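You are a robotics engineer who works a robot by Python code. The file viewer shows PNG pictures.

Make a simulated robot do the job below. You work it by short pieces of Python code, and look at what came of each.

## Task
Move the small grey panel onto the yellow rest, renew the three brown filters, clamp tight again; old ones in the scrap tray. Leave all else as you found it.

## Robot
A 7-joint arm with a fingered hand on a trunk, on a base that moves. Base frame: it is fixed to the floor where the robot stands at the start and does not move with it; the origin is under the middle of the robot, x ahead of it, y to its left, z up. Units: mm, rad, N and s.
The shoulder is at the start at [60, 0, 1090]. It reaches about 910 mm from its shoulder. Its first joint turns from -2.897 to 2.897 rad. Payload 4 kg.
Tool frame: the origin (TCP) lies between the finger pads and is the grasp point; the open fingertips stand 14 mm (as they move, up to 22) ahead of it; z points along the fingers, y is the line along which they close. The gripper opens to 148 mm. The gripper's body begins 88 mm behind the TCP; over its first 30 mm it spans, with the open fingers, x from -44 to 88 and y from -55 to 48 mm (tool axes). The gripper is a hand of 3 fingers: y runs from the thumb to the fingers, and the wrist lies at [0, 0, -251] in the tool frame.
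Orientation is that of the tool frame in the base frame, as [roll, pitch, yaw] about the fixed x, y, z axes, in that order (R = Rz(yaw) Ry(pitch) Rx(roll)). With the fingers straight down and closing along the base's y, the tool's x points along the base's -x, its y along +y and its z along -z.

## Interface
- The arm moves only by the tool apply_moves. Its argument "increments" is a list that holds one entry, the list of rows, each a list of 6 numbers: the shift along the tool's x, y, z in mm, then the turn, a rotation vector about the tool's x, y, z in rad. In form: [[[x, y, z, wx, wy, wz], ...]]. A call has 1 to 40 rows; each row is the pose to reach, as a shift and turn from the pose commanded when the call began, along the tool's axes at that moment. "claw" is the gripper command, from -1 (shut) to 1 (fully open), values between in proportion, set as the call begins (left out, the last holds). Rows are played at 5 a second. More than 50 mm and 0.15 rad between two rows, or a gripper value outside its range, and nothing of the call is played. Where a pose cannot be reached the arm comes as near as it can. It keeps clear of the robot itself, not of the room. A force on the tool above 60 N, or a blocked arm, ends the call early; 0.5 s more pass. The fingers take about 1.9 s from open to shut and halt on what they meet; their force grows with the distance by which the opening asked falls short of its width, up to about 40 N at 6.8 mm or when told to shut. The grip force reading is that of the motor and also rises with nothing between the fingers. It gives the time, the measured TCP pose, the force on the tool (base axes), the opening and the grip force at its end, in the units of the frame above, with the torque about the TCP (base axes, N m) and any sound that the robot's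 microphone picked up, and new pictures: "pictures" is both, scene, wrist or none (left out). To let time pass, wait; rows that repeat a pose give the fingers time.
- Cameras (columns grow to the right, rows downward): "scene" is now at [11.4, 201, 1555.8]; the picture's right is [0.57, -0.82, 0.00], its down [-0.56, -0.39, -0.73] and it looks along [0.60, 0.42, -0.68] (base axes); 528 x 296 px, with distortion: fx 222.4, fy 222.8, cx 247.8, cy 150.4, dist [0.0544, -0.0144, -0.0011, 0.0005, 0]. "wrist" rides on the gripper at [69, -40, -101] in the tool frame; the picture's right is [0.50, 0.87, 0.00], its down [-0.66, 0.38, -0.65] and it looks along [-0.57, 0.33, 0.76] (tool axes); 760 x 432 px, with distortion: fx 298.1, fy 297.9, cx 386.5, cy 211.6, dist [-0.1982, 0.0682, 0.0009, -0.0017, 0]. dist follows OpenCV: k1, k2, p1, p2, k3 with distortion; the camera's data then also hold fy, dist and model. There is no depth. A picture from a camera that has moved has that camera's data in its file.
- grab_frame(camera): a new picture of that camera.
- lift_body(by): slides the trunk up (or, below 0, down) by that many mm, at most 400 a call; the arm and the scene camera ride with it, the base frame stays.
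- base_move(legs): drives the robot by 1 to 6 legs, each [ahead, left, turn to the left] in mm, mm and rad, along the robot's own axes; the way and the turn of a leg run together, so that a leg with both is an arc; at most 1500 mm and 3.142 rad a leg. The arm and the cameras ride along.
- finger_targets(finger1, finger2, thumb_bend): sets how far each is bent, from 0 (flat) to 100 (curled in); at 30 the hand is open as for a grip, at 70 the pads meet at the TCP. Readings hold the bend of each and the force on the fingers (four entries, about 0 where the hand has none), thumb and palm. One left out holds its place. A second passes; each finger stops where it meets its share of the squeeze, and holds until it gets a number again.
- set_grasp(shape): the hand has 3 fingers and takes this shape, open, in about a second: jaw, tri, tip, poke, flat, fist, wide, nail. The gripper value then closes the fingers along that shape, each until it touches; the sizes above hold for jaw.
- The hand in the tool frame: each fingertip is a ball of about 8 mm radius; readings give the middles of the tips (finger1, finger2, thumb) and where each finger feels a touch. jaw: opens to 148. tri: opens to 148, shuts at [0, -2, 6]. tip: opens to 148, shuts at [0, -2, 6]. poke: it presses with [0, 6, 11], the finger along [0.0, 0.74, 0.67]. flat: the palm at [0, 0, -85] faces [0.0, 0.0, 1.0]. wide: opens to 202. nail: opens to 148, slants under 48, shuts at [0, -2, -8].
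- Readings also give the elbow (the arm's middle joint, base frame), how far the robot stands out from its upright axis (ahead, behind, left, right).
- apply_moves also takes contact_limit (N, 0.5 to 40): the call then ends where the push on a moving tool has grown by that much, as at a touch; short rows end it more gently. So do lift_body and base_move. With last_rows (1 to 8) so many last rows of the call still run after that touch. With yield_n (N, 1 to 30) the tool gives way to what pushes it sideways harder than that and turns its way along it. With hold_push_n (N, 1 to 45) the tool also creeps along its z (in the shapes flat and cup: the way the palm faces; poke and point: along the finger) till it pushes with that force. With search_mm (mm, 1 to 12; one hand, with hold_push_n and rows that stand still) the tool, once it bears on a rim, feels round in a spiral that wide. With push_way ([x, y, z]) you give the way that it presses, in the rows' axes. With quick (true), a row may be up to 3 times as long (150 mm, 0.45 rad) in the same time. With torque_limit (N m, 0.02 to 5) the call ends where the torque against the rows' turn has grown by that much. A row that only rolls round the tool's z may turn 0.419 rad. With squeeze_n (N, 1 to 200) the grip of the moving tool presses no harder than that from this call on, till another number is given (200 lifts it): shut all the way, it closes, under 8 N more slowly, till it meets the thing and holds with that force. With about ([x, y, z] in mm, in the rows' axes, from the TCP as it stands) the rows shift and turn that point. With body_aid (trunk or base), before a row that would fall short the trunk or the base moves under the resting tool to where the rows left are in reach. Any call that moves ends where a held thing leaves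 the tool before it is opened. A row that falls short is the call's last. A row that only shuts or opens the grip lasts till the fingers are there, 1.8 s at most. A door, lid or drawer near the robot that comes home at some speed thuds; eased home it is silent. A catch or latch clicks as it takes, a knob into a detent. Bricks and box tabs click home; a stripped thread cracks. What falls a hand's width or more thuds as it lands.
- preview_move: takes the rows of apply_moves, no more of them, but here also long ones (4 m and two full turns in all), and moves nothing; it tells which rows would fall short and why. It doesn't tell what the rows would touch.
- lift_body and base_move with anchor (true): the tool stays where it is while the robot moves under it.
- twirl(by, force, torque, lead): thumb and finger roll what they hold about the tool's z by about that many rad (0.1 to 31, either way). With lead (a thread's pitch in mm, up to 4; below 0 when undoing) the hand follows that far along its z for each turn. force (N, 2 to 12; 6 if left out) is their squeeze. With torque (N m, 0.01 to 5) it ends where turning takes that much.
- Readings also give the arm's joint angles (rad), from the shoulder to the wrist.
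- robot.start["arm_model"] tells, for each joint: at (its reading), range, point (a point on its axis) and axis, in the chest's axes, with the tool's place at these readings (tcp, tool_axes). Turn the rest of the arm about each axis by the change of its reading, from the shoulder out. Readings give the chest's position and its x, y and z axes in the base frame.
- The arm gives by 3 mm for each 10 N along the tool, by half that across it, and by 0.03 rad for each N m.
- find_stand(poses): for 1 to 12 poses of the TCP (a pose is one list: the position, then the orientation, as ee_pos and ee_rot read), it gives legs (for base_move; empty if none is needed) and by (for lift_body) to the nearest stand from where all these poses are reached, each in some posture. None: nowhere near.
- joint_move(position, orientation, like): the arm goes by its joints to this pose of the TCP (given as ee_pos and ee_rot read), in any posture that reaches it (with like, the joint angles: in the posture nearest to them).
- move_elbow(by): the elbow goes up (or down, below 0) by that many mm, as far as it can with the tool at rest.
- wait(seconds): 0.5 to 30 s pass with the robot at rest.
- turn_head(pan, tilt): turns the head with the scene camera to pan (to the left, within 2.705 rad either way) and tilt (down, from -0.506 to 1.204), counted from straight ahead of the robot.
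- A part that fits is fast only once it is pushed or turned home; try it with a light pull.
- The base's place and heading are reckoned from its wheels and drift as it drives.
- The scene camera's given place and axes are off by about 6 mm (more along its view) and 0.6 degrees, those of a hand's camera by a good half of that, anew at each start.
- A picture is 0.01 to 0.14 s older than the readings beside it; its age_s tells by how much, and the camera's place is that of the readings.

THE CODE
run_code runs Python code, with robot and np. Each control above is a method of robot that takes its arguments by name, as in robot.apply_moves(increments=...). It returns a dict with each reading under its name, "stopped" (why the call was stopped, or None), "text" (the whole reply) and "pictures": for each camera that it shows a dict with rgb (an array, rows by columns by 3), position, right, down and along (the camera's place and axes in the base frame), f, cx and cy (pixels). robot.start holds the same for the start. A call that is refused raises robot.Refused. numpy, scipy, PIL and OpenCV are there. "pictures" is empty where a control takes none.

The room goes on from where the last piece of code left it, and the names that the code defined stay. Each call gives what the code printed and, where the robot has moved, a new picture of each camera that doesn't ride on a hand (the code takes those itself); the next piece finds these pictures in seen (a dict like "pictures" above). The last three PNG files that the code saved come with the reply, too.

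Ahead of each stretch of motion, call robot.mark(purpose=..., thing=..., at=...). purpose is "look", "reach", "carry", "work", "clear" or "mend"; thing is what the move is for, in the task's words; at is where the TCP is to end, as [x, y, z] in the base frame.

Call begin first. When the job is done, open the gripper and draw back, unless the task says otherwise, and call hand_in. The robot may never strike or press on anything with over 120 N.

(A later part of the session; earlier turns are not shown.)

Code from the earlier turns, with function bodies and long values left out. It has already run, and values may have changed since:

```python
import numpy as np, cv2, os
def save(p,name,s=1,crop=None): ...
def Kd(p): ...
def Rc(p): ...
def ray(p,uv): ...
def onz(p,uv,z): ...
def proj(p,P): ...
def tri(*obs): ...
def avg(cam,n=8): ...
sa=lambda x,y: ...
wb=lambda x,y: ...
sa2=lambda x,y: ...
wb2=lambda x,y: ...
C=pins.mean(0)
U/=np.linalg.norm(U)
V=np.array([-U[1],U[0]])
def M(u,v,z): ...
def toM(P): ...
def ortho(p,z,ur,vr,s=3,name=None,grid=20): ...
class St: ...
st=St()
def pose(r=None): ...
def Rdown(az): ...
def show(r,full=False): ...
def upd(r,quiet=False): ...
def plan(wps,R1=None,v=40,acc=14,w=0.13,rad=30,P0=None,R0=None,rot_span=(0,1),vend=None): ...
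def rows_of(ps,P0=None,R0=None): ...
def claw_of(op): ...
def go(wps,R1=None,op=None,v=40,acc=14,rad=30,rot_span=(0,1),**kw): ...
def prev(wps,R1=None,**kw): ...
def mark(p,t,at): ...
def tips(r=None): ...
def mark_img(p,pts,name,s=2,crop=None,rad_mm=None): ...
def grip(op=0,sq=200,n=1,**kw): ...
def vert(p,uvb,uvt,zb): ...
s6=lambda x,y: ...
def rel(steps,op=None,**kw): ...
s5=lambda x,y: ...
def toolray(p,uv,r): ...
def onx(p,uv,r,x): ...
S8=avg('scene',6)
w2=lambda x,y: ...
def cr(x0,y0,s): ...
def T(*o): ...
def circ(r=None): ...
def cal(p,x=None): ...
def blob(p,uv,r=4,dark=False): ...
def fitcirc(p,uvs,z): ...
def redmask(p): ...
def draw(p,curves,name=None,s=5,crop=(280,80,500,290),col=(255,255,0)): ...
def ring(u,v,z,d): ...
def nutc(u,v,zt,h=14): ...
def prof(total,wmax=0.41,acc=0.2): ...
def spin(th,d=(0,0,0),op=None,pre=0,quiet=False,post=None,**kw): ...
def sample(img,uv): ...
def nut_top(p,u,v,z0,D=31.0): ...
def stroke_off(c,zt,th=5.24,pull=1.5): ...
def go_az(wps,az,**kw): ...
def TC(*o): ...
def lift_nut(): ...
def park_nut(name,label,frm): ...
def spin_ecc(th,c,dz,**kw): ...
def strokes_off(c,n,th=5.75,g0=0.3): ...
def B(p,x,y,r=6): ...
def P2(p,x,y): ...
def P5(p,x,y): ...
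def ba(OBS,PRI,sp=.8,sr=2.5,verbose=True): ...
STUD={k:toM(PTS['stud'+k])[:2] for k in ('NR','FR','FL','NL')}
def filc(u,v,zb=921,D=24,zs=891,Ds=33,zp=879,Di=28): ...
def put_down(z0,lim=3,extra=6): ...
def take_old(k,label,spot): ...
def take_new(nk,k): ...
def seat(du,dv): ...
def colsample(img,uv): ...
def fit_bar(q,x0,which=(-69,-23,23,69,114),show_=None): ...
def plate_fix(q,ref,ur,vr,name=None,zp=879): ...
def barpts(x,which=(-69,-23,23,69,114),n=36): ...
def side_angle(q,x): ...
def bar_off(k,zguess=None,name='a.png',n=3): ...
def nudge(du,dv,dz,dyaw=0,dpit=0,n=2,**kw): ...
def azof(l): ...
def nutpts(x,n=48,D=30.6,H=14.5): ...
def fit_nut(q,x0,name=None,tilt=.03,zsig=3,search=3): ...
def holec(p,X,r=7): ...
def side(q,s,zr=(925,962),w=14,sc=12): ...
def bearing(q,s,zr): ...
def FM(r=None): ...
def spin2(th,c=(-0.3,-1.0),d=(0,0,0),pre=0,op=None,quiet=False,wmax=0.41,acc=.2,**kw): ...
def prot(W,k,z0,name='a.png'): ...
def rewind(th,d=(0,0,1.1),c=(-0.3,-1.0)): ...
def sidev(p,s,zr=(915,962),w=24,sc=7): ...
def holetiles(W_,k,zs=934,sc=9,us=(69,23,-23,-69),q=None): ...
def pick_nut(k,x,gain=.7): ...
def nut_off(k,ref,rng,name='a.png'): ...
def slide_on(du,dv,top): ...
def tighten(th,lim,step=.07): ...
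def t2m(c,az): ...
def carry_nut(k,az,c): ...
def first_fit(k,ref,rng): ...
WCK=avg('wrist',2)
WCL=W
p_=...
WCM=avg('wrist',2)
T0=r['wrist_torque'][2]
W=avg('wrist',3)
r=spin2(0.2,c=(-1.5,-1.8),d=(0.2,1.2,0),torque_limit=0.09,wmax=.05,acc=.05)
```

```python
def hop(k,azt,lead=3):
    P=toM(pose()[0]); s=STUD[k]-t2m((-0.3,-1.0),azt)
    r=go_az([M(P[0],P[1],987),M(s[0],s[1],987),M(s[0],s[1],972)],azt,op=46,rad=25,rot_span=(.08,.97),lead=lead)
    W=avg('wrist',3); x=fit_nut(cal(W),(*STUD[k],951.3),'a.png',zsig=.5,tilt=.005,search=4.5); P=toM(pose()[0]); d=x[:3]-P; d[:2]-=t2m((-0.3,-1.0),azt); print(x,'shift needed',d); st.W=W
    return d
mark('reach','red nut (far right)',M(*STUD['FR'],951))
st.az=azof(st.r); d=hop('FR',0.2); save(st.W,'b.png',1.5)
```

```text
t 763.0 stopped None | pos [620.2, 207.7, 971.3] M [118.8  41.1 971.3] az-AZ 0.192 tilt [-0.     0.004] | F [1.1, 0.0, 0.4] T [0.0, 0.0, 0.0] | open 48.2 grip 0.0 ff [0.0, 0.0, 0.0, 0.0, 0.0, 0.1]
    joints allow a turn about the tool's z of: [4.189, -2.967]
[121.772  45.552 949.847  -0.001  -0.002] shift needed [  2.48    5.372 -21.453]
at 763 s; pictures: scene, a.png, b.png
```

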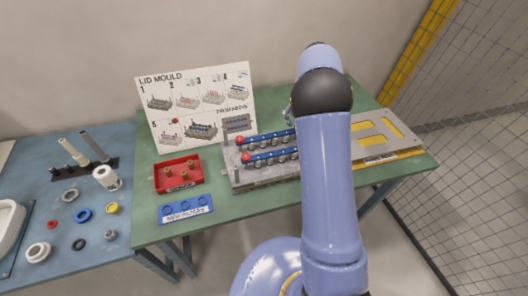

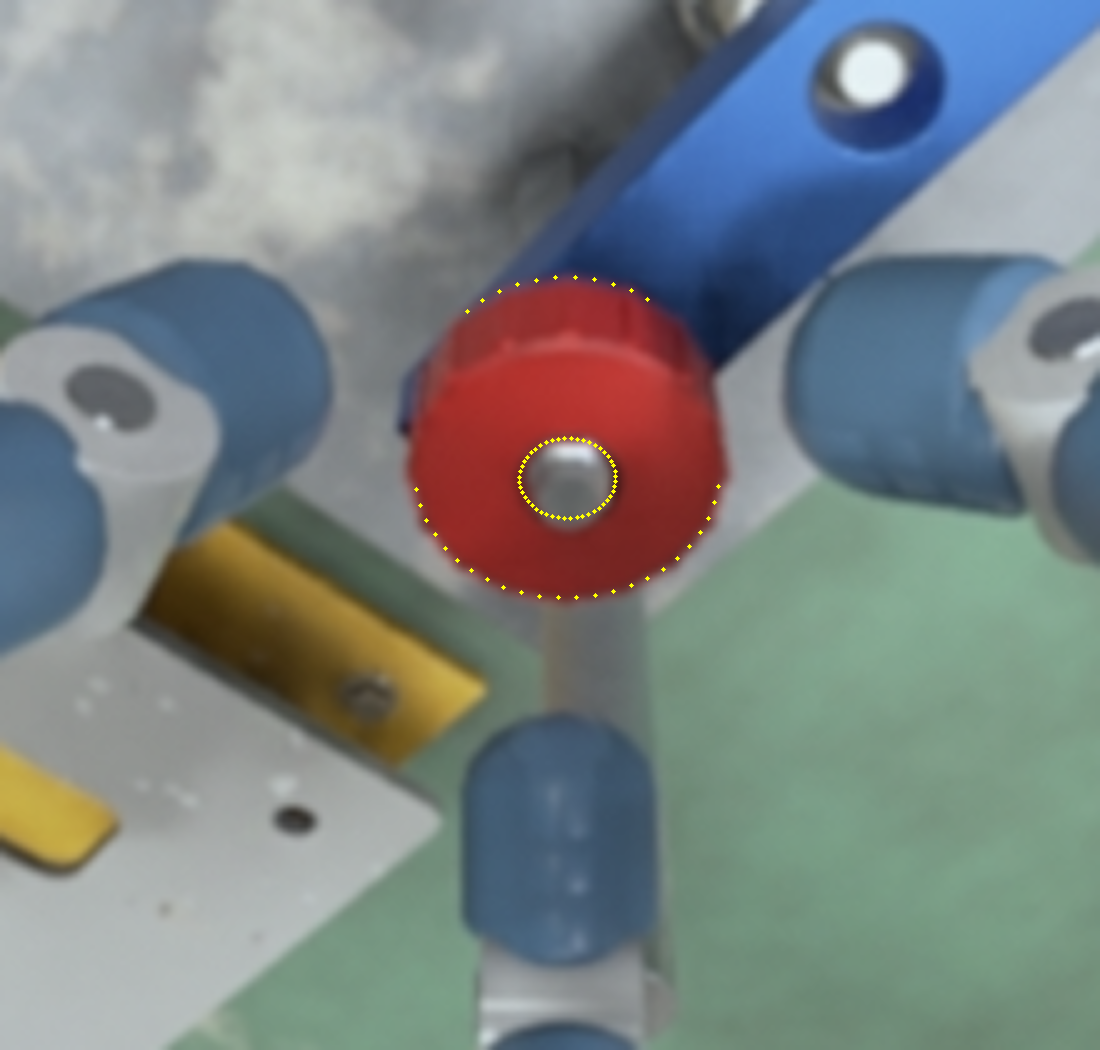

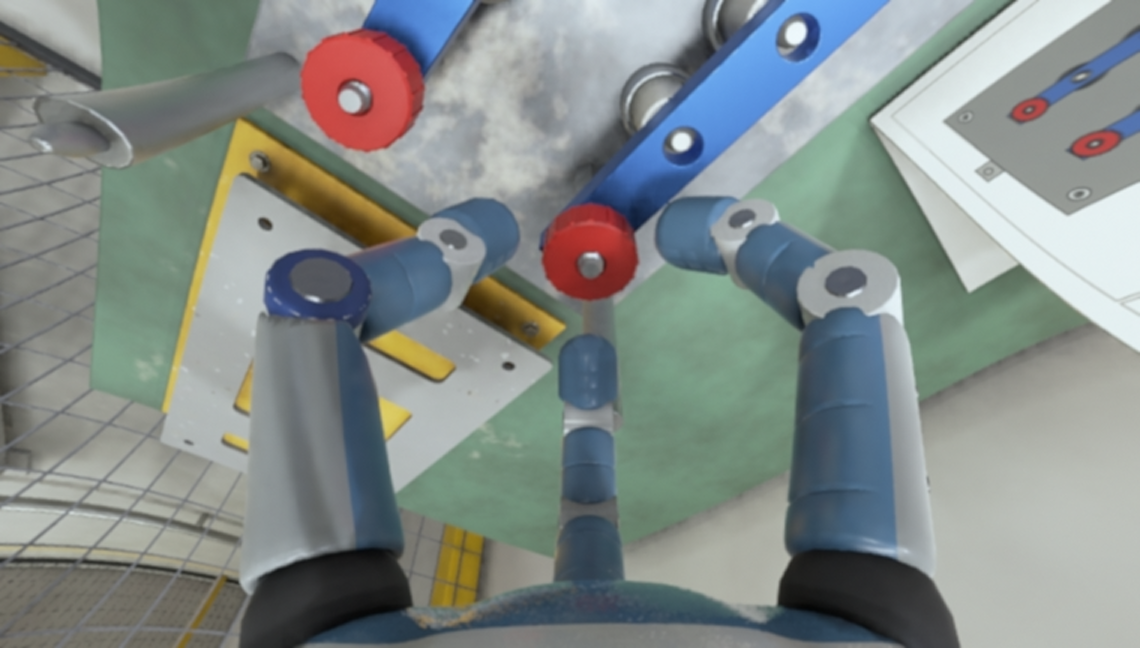

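```python
def down_on(k,du,dv,dz):
    r=rel([(du*.7,dv*.7,-5),(du,dv,dz*.55),(du,dv,dz*.85),(du,dv,dz)],op=46)
    W=avg('wrist',2); x=fit_nut(cal(W),(*STUD[k],951.3),'a.png',zsig=.5,tilt=.005,search=4.5); P=toM(pose()[0]); d=x[:3]-P; d[:2]-=t2m((-0.3,-1.0),azof(r)); print('left over',d); return d
d=down_on('FR',1.4,4.0,-20.8)
if np.hypot(*d[:2])<3.5:
    mark('work','red nut (far right)',M(*STUD['FR'],950.5))
    r=grip(0,24); c_=circ(); WCO=avg('wrist',2)
    r=spin2(2.9,c=c_[:2]*.5+np.array([-.15,-.5]),d=(0,0,-0.35),torque_limit=0.2,wmax=.15,acc=.08); show(r); circ()
```

```text
t 764.3 stopped None | pos [624.8, 208.2, 952.8] M [119.5  45.7 952.8] az-AZ 0.190 tilt [0.005 0.001] | F [-2.2, 0.5, 1.0] T [-0.11, -0.13, -0.07] | open 47.2 grip 0.1 ff [0.0, 3.4, 0.0, 0.0, 0.0, 0.1]
    touch: [-, [-47.5, 29.5, -15.2], -]
    joints allow a turn about the tool's z of: [4.189, -2.967]
left over [ 0.67   2.111 -1.516]
t 766.0 stopped None | pos [626.0, 208.3, 951.0] M [119.8  46.9 951. ] az-AZ 0.190 tilt [-0.001  0.006] | F [-2.7, 0.2, -0.5] T [-0.02, -0.02, -0.05] | open 26.2 grip 21.4 ff [15.1, 15.3, 0.0, 0.0, 16.5, 0.0]
    mean force: [-1.24, 0.39, 0.5]
    touch: [[12.0, 7.8, 5.3], [-12.7, 7.1, 5.2], [-1.3, -17.4, 5.6]]
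    joints allow a turn about the tool's z of: [4.189, -2.967]
centre of tips: tool [ 0.7 -2.7  5.5] radius 19.8 M [119.6  44.1 945.5]
t 767.9 M [122.2  47.8 950.3] az -0.32 j7 -0.30 op 26.2 ff [18.3, 22.1, 23.6] F [ 1.5 -1.5  0.2] Tz 0.09 stopped in row 6: the torque grew by the amount asked; the commanded pose is now the measured one []
t 767.9 stopped stopped in row 6: the torque grew by the amount asked; the commanded pose is now the measured one | pos [627.5, 206.2, 950.3] M [122.2  47.8 950.3] az-AZ -0.316 tilt [0.002 0.002] | F [-1.0, -1.8, 0.2] T [-0.02, 0.06, 0.09] | open 26.2 grip 23.9 ff [18.3, 22.1, 0.0, 0.1, 23.6, 0.0]
    touch: [[13.7, 4.8, 5.9], [-9.4, 8.0, 4.6], [-0.5, -17.2, 5.2]]
    joints allow a turn about the tool's z of: [3.665, -3.491]
    stopped in row 6: the torque grew by the amount asked; the commanded pose is now the measured one
centre of tips: tool [ 0.5 -1.3  4.3] radius 19.3 M [121.3  46.7 946. ]
at 768 s; pictures: scene, a.png
```

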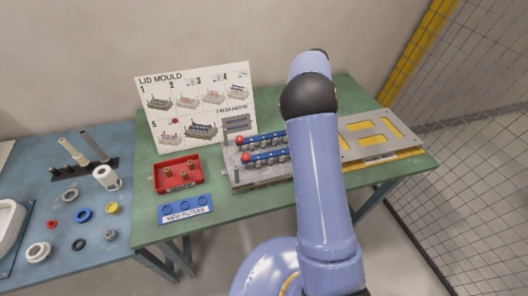

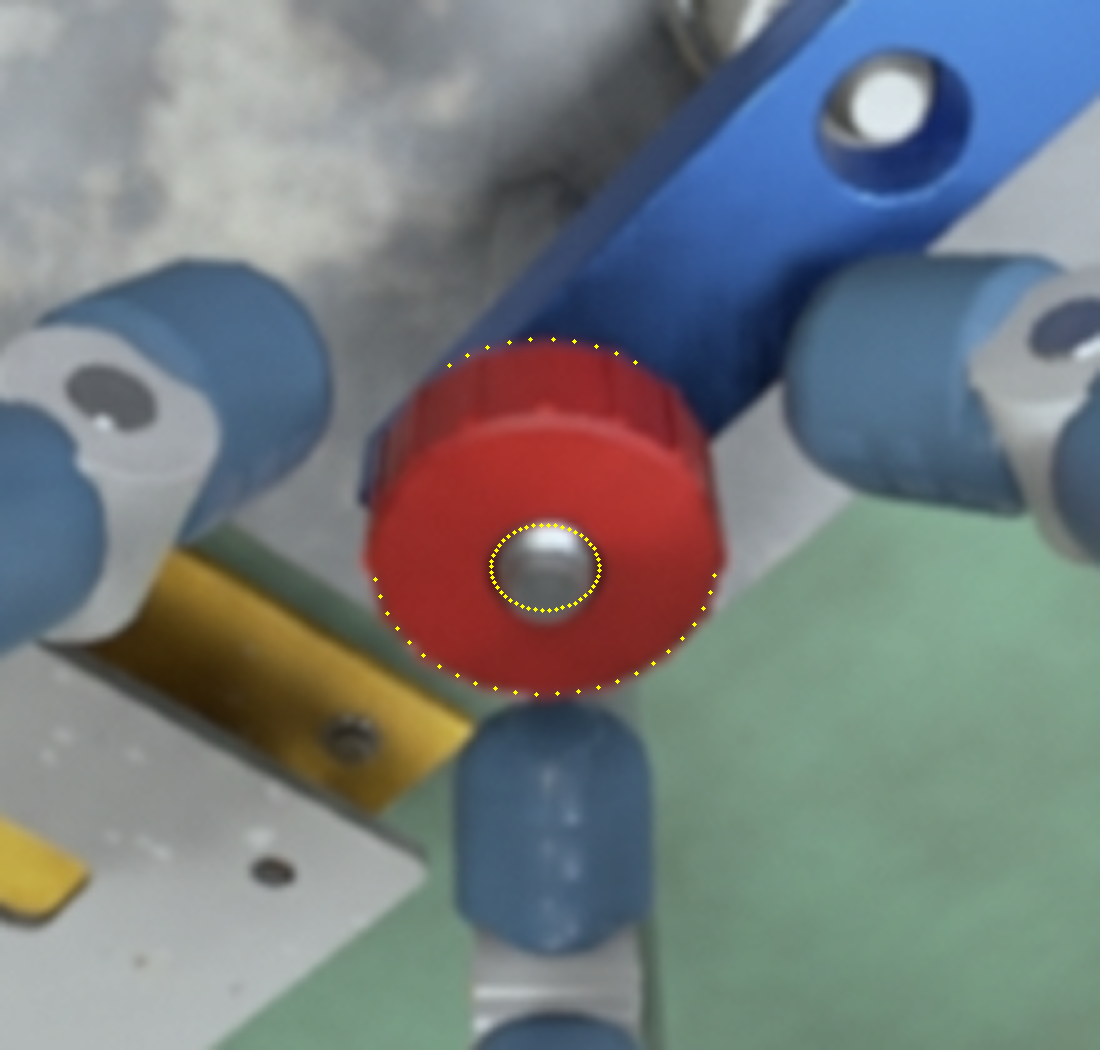

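```python
r=tighten(2.4,0.26,.07); circ()
```

```text
t 772.0 turned 0.79 az -1.10 Tz 0.34 F [ 0.7 -1.9  0.3] ff [16.9, 22.7, 26.1] finger twist -0.01 stopped in row 13: the torque grew by the amount asked; the commanded pose is now the measured one
t 772.0 stopped stopped in row 13: the torque grew by the amount asked; the commanded pose is now the measured one | pos [624.8, 204.8, 950.4] M [122.8  44.8 950.4] az-AZ -1.104 tilt [-0.005  0.002] | F [-1.6, -1.2, 0.3] T [0.04, 0.01, 0.34] | open 26.3 grip 24.2 ff [16.9, 22.7, 0.0, 0.1, 26.1, 0.0]
    touch: [[12.0, 6.4, 5.6], [-10.8, 5.5, 4.8], [0.9, -17.4, 5.3]]
    joints allow a turn about the tool's z of: [2.793, -4.189]
    stopped in row 13: the torque grew by the amount asked; the commanded pose is now the measured one
centre of tips: tool [ 0.7 -3.   5. ] radius 18.9 M [119.8  44.1 945.4]
at 772 s; pictures: scene
```

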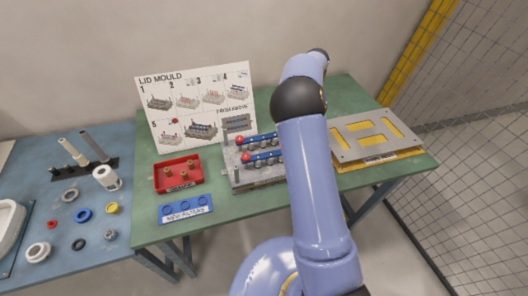

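```python
r=spin2(0.14,c=(0.3,-2.0),d=(0,-0.3,0),torque_limit=0.07,wmax=.05,acc=.05); show(r)
mark('mend','red nut (near right)',M(*STUD['NR'],950.5))
st.az=azof(st.r); d=hop('NR',-0.3); save(st.W,'b.png',1.5)
```

```text
t 772.9 M [122.9  45.1 950.3] az -1.13 j7 0.45 op 26.4 ff [16.4, 24.4, 27.1] F [2.2 0.3 1. ] Tz 0.26 stopped in row 3: the torque grew by the amount asked; the commanded pose is now the measured one []
t 772.9 stopped stopped in row 3: the torque grew by the amount asked; the commanded pose is now the measured one | pos [625.1, 204.8, 950.3] M [122.9  45.1 950.3] az-AZ -1.129 tilt [-0.006  0.004] | F [0.9, -2.0, 1.0] T [0.01, 0.01, 0.26] | open 26.4 grip 24.1 ff [16.4, 24.4, 0.0, 0.1, 27.1, 0.0]
    touch: [[11.2, 6.1, 5.3], [-10.8, 6.9, 4.7], [-0.2, -16.7, 5.1]]
    joints allow a turn about the tool's z of: [2.793, -4.189]
    stopped in row 3: the torque grew by the amount asked; the commanded pose is now the measured one
t 776.5 stopped None | pos [543.4, 185.4, 971.7] M [119.4 -38.8 971.7] az-AZ -0.307 tilt [0.001 0.003] | F [0.6, -0.5, -0.7] T [0.0, 0.0, 0.01] | open 47.8 grip 0.1 ff [0.0, 0.0, 0.1, 0.0, 0.0, 0.0]
    joints allow a turn about the tool's z of: [3.84, -3.665]
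[119.815 -40.022 950.698   0.     -0.   ] shift needed [  0.424  -0.178 -21.002]
at 776 s; pictures: scene, a.png, b.png
```

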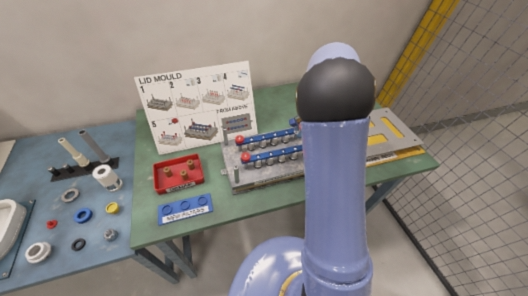

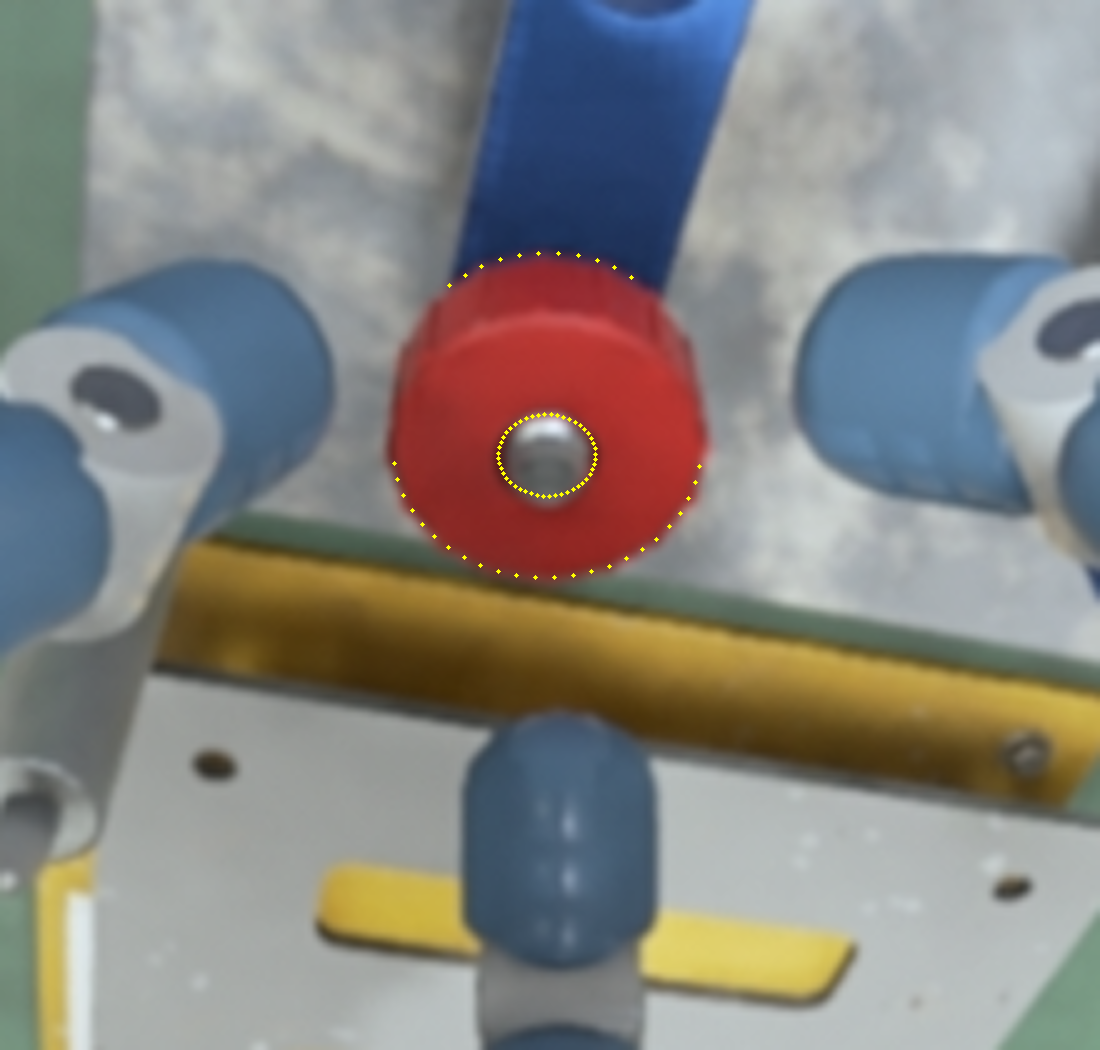

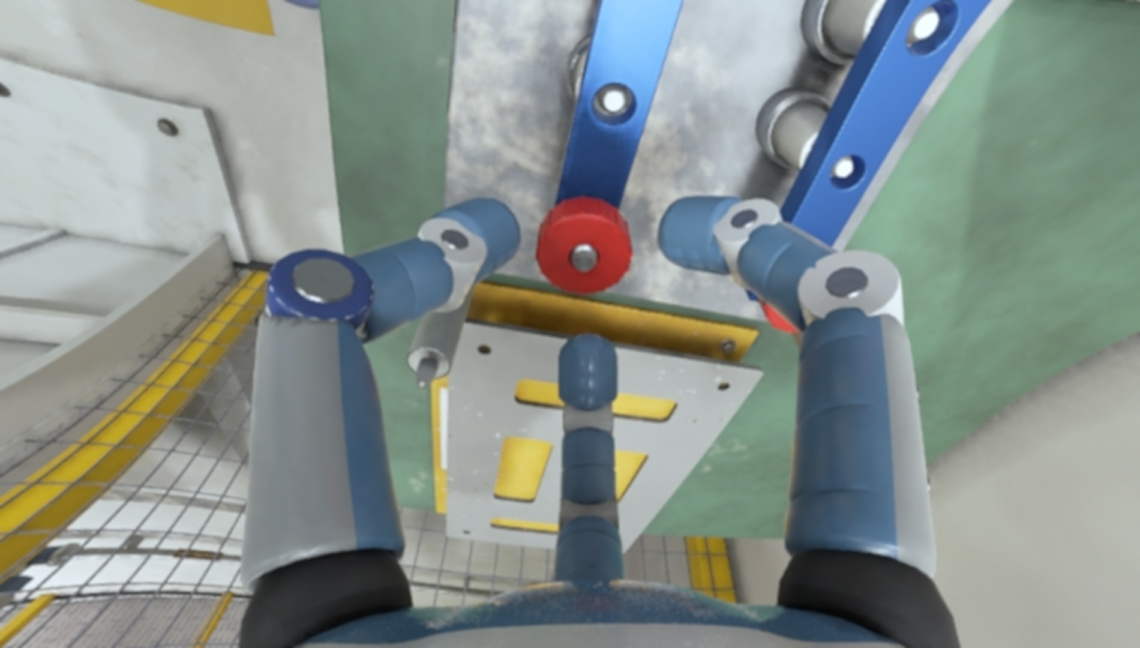

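```python
d=down_on('NR',0.0,-0.2,-21.0)
if np.hypot(*d[:2])<3.5:
    mark('work','red nut (near right)',M(*STUD['NR'],950.5))
    r=grip(0,24); c_=circ(); WCP=avg('wrist',3)
    r=tighten(0.9,0.34,.05); circ(); W=avg('wrist',3); WCQ=W
    save(np.hstack([draw(WCP,[],None,7,(330,130,450,250)),draw(W,[],None,7,(330,130,450,250))]),'a.png')
```

```text
t 777.5 stopped None | pos [543.4, 185.6, 951.7] M [119.2 -38.8 951.7] az-AZ -0.309 tilt [-0.001  0.002] | F [0.1, -0.6, 0.3] T [0.0, 0.02, -0.03] | open 47.8 grip 0.1 ff [0.1, 0.0, 0.1, 0.1, 0.0, 0.0]
    joints allow a turn about the tool's z of: [3.84, -3.665]
left over [ 0.683  0.918 -0.677]
t 779.0 stopped None | pos [543.4, 185.6, 951.7] M [119.2 -38.8 951.7] az-AZ -0.309 tilt [-0.001  0.002] | F [-1.6, -0.5, -0.3] T [-0.02, 0.02, 0.05] | open 26.8 grip 17.3 ff [9.3, 8.9, 0.0, 0.0, 10.2, 0.0]
    mean force: [0.06, -0.04, 0.15]
    touch: [[10.5, 6.1, 6.8], [-14.8, 6.8, 5.3], [0.5, -15.3, 5.1]]
    joints allow a turn about the tool's z of: [3.84, -3.665]
centre of tips: tool [-2.7 -0.3  5.2] radius 20.3 M [121.7 -39.9 946.5]
t 782.6 turned 0.47 az -0.78 Tz 0.41 F [-2.8  0.3  0.7] ff [22.0, 25.7, 19.3] finger twist -0.11 stopped in row 11: the torque grew by the amount asked; the commanded pose is now the measured one
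t 782.6 stopped stopped in row 11: the torque grew by the amount asked; the commanded pose is now the measured one | pos [543.9, 186.9, 950.5] M [118.1 -37.9 950.5] az-AZ -0.777 tilt [-0.    -0.002] | F [-0.5, 2.8, 0.7] T [-0.02, -0.01, 0.41] | open 27.3 grip 23.8 ff [22.0, 25.7, 0.0, 0.0, 19.3, 0.0]
    touch: [[10.0, 3.7, 3.6], [-12.4, 10.3, 5.1], [-1.1, -14.3, 4.0]]
    joints allow a turn about the tool's z of: [3.491, -4.189]
    stopped in row 11: the torque grew by the amount asked; the commanded pose is now the measured one
centre of tips: tool [-3.6 -0.5  4.4] radius 19.2 M [120.3 -40.8 946.1]
at 783 s; pictures: scene, a.png
```

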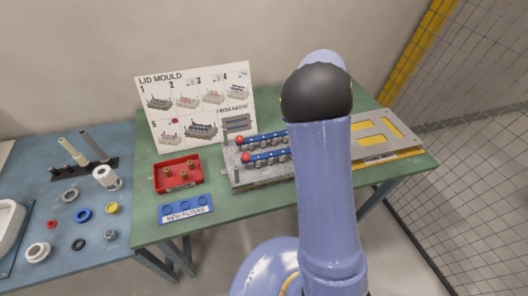

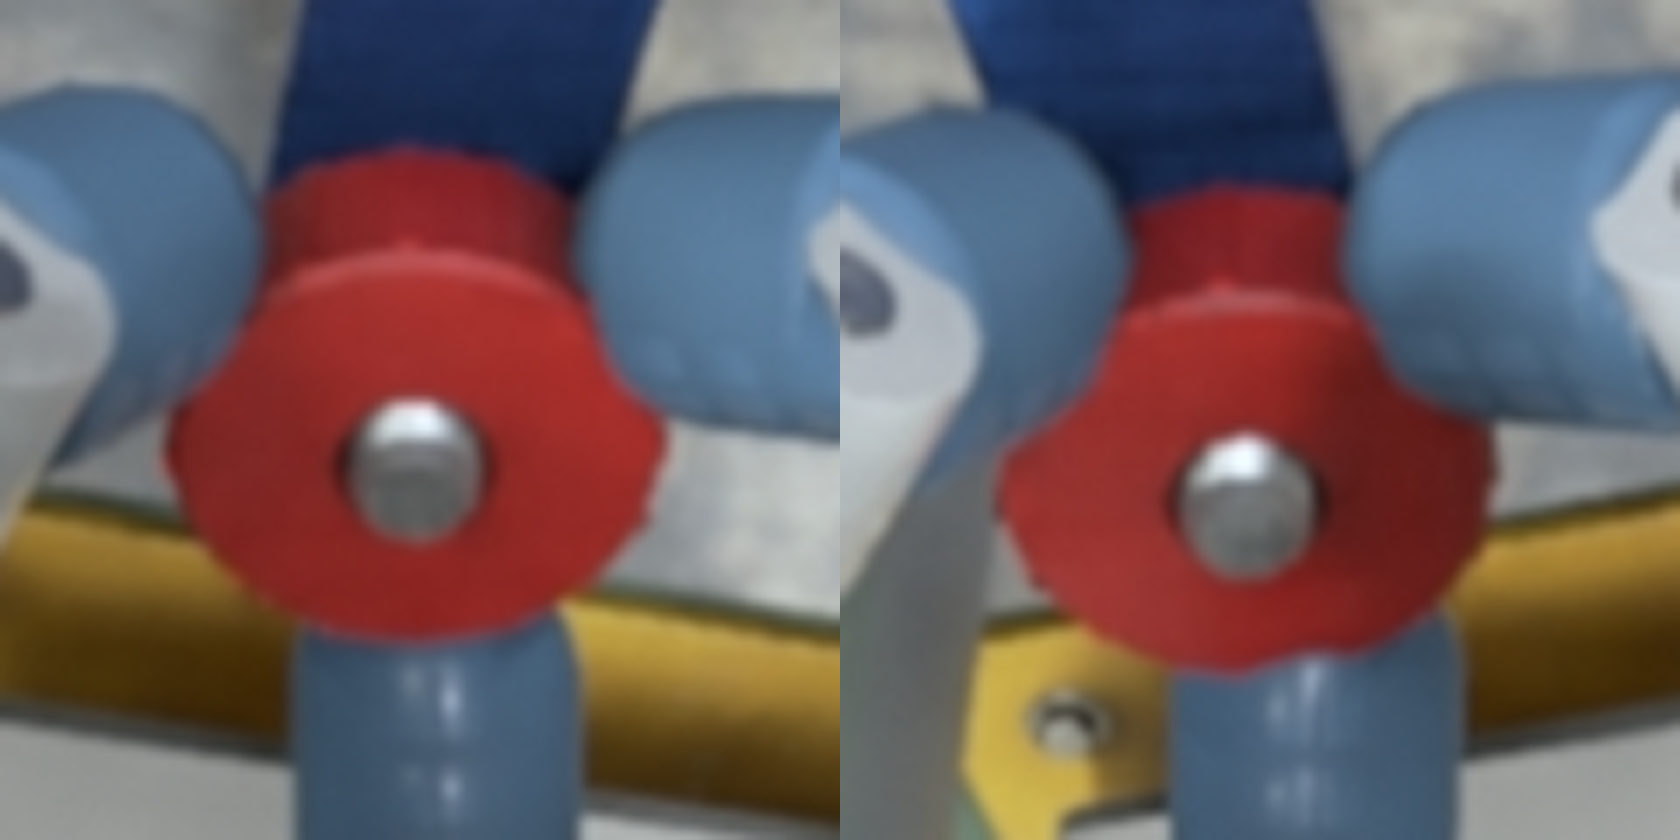

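```python
def unroll(W_,k):
    q=cal(W_); x=fit_nut(q,(*STUD[k],951.3),None,zsig=.8,tilt=.005,search=4.5)
    th=np.arange(0,2*np.pi,0.004); rr=np.arange(17.5,12.5,-.06); T,R_=np.meshgrid(th,rr)
    uu=x[0]+R_*np.cos(T); vv=x[1]+R_*np.sin(T)
    Pp=np.stack([C[0]+uu*U[0]+vv*V[0],C[1]+uu*U[1]+vv*V[1],np.full_like(uu,x[2])],-1).reshape(-1,3); px=proj(q,Pp).reshape(*T.shape,2).astype(np.float32)
    a=cv2.remap(np.ascontiguousarray(q['rgb']),px[...,0],px[...,1],cv2.INTER_CUBIC)
    zz=np.arange(0,-13,-.15); T,Z=np.meshgrid(th,zz); uu=x[0]+15*np.cos(T); vv=x[1]+15*np.sin(T)
    Pp=np.stack([C[0]+uu*U[0]+vv*V[0],C[1]+uu*U[1]+vv*V[1],x[2]+Z],-1).reshape(-1,3); px=proj(q,Pp).reshape(*T.shape,2).astype(np.float32)
    b=cv2.remap(np.ascontiguousarray(q['rgb']),px[...,0],px[...,1],cv2.INTER_CUBIC)
    im=np.vstack([a,b]); im=np.clip(im.astype(float)*1.4,0,255).astype(np.uint8)
    for t in np.arange(0,6.3,.5): cv2.line(im,(int(t/.004),0),(int(t/.004),12),(255,255,0),1); cv2.putText(im,'%.1f'%t,(int(t/.004)+2,12),0,.4,(255,255,0),1)
    return im
save(np.vstack([unroll(w_,'NR') for w_ in (WCK,WCL,st.W,WCP,WCQ)]),'a.png')
```

```text
at 783 s; pictures: a.png
```

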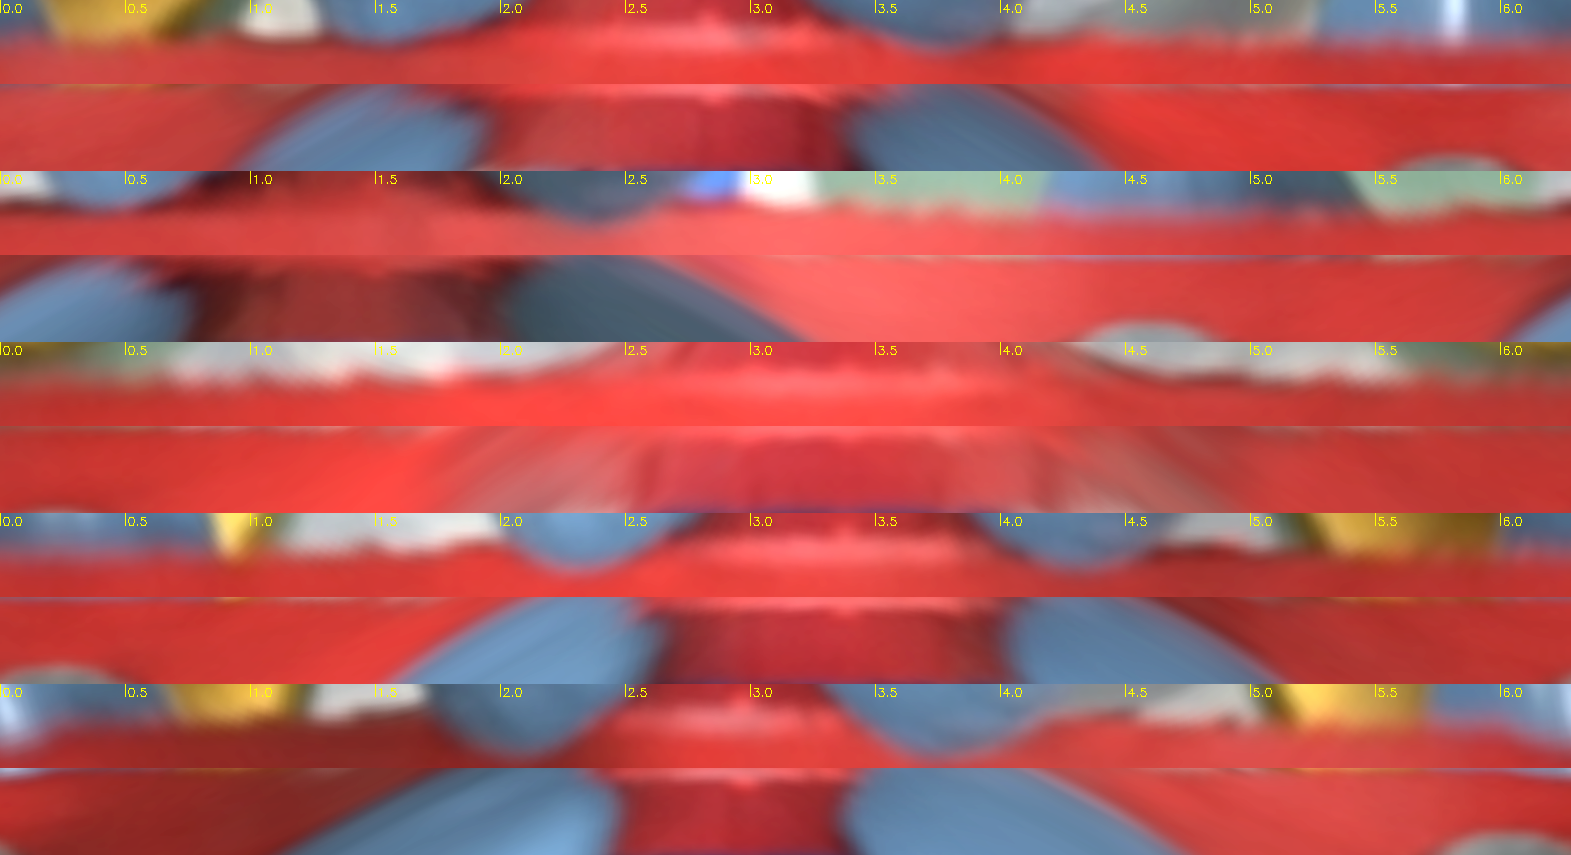

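```python
mark('clear','red nut (near right)',M(220,-270,1130))
st.az=azof(st.r); P=toM(pose()[0])
r=go_az([M(P[0],P[1],1020),M(P[0]+5,P[1]-25,1060)],-0.6,op=44,rad=30,rot_span=(.5,1),lead=3)
WFIN=avg('wrist',4); save(WFIN,'a.png',2)
r=go_az([M(220,-270,1130)],-0.3,op=148)
S=avg('scene',12); SFIN=S; save(S,'b.png',5,(130,90,440,240))
WF2=avg('wrist',4); save(WF2,'c.png',2)
```

```text
t 785.6 stopped None | pos [520.1, 174.8, 1060.5] M [ 123.2  -64.1 1060.5] az-AZ -0.615 tilt [0.005 0.   ] | F [0.5, 0.7, 0.0] T [0.0, 0.02, 0.02] | open 42.7 grip 0.1 ff [0.0, 0.0, 0.0, 0.0, 0.1, 0.1]
    joints allow a turn about the tool's z of: [3.665, -3.142]
t 788.0 stopped None | pos [350.4, 25.2, 1131.3] M [ 221.1 -268.1 1131.3] az-AZ -0.303 tilt [-0.006  0.002] | F [-0.1, 0.2, -0.7] T [-0.01, 0.0, -0.02] | open 147.0 grip 0.0 ff [0.0, 0.0, 0.0, 0.0, 0.1, 0.1]
    joints allow a turn about the tool's z of: [3.665, -2.269]
at 788 s; pictures: scene, a.png, b.png, c.png
```

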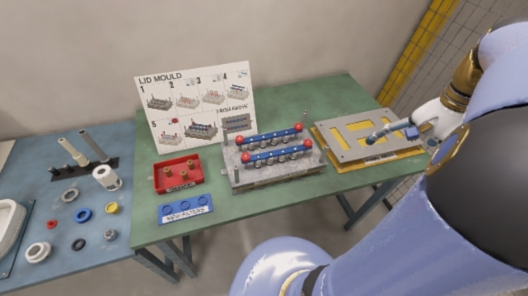

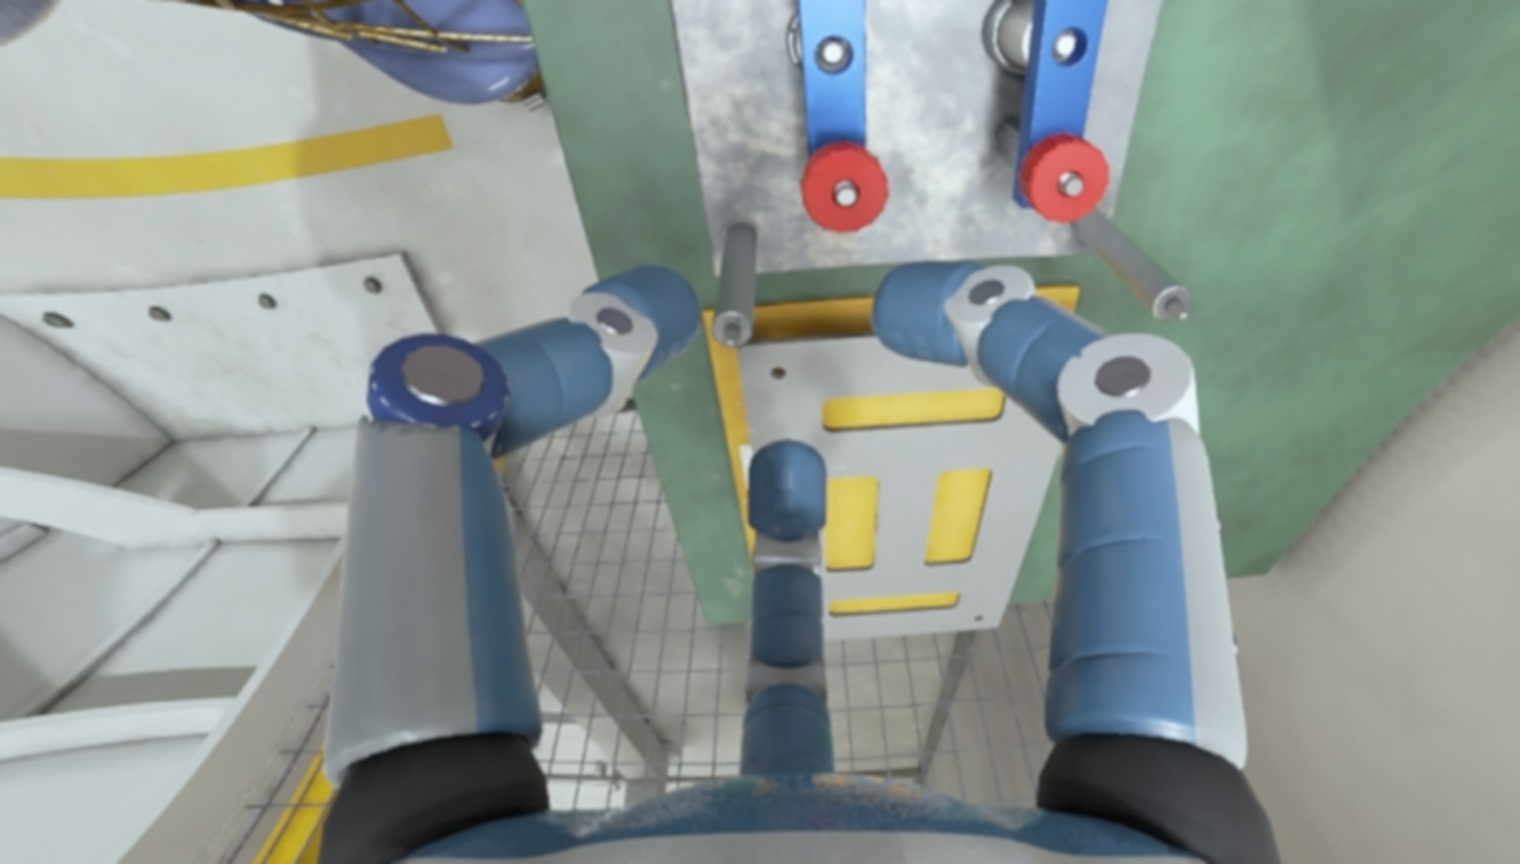

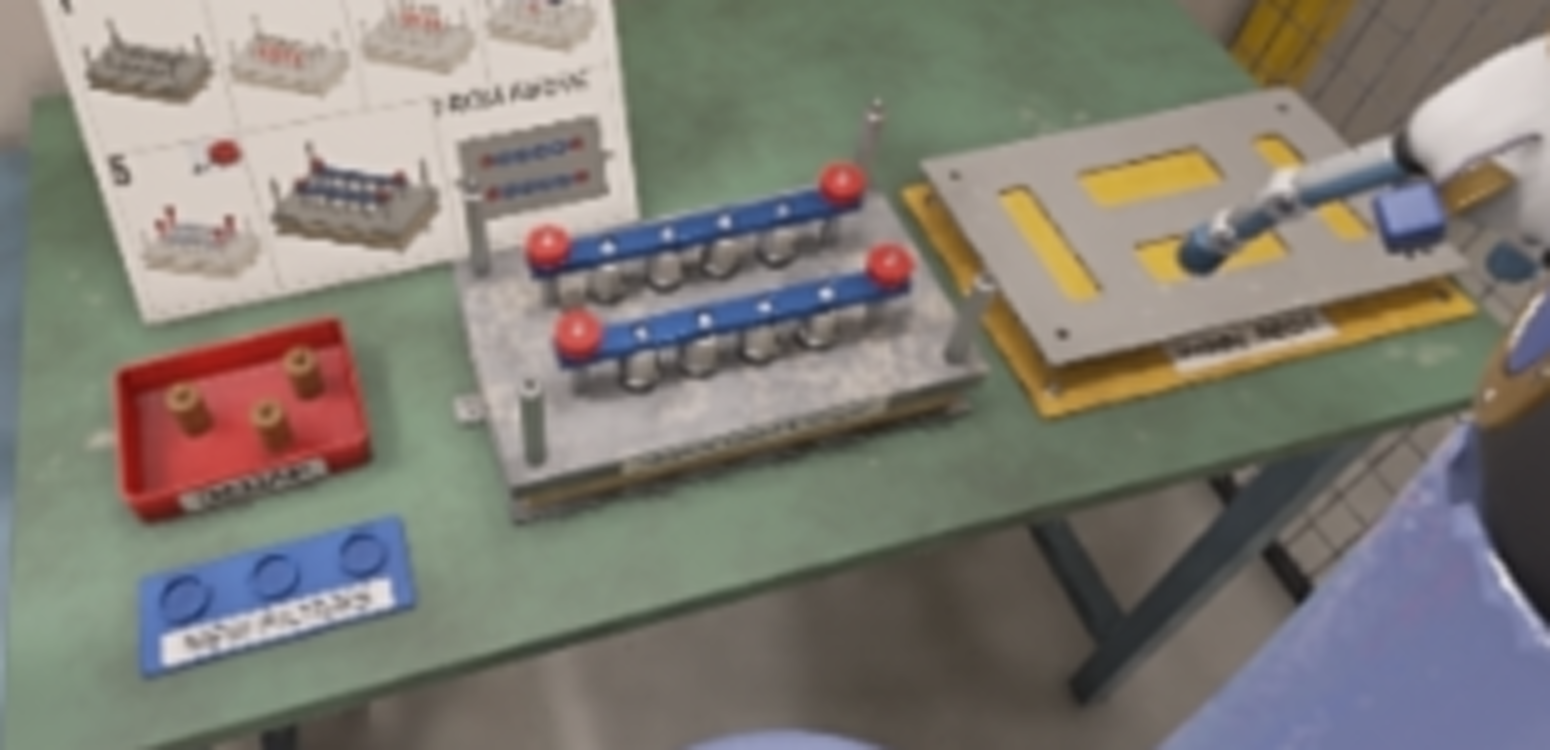

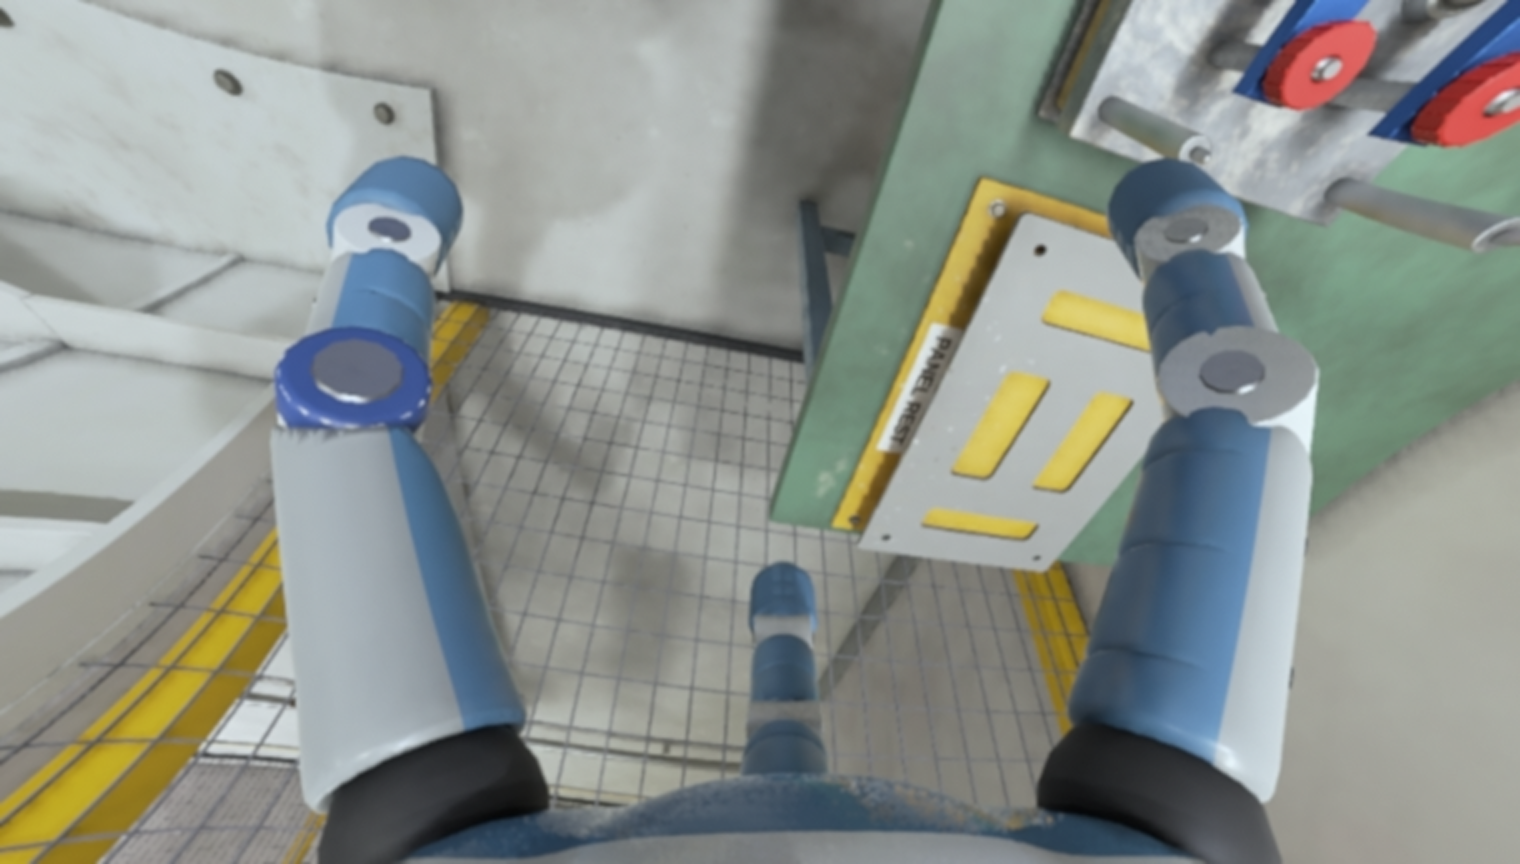

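```python
a=S8['rgb'][40:290,0:450]; b=SFIN['rgb'][40:290,0:450]
save(np.vstack([a,b]),'a.png',3)
```

```text
at 788 s; pictures: a.png
```

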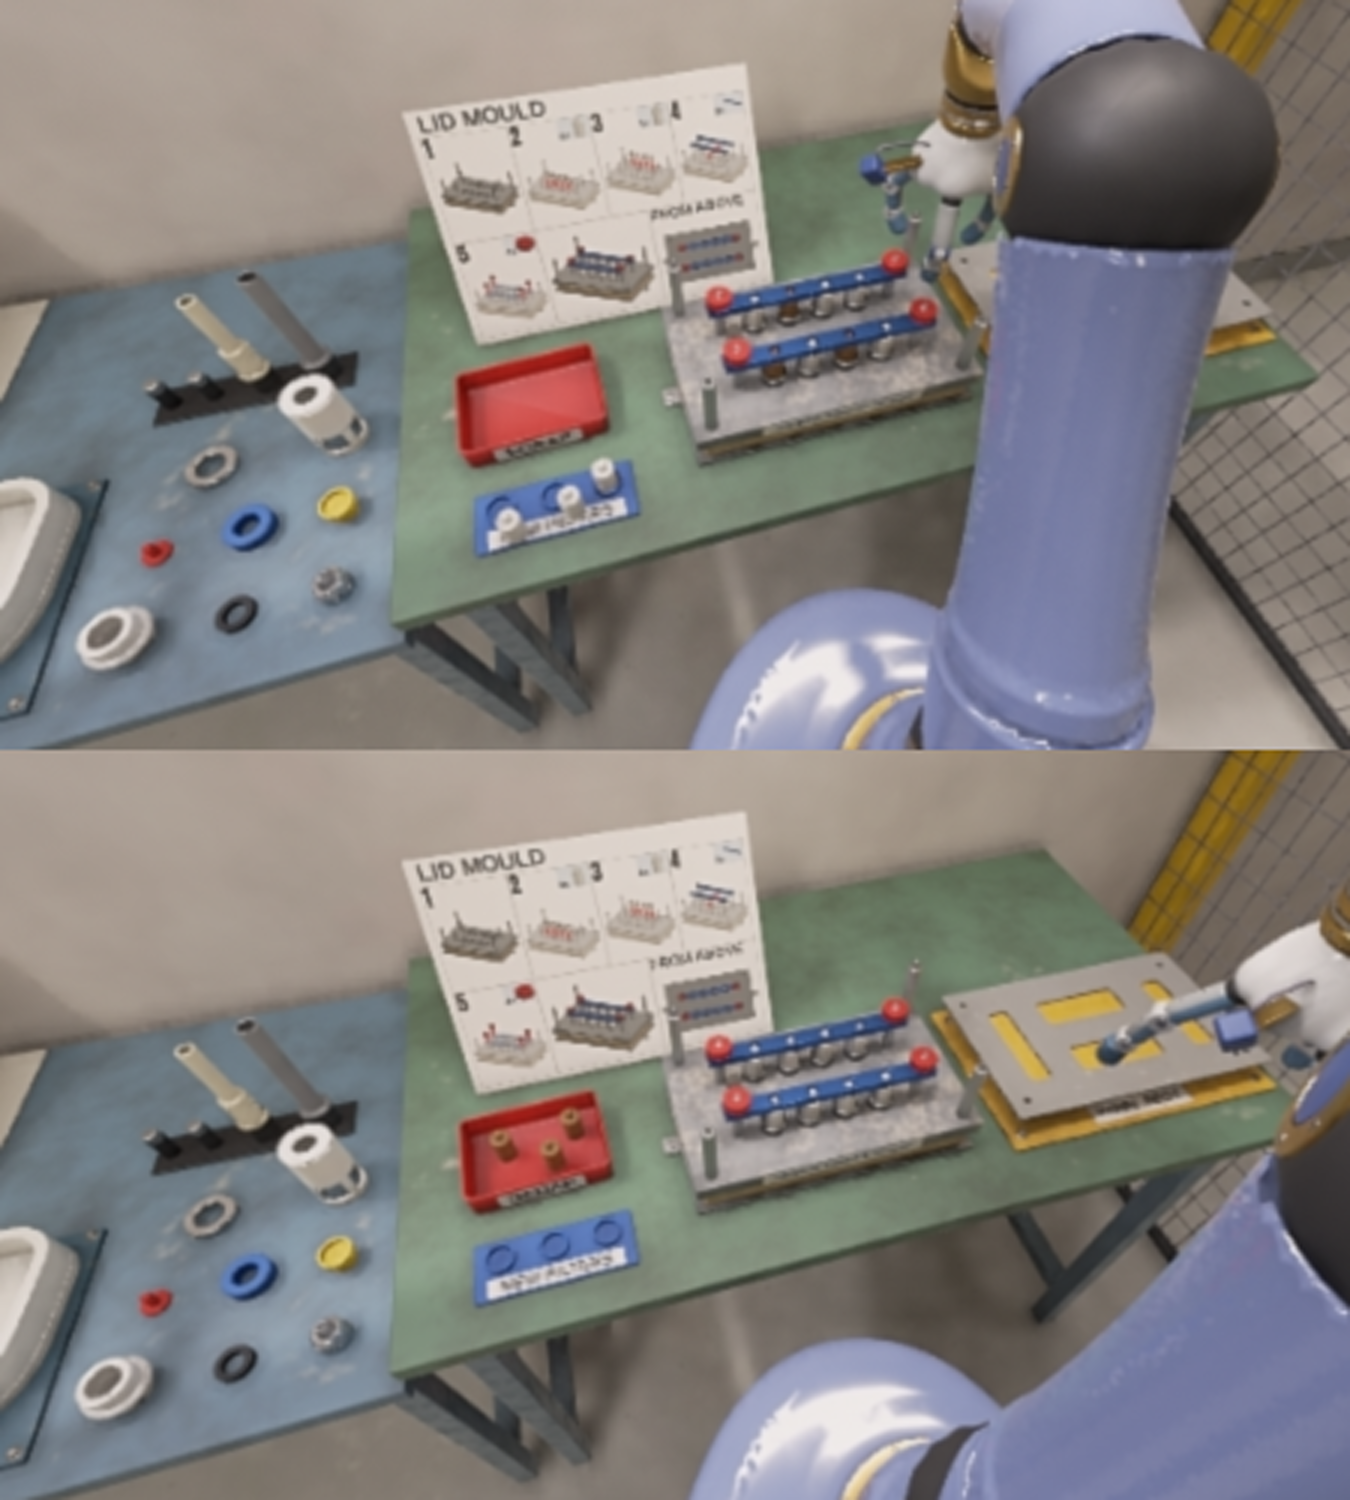

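Request:
hand_in()

```text
Handed in.
```

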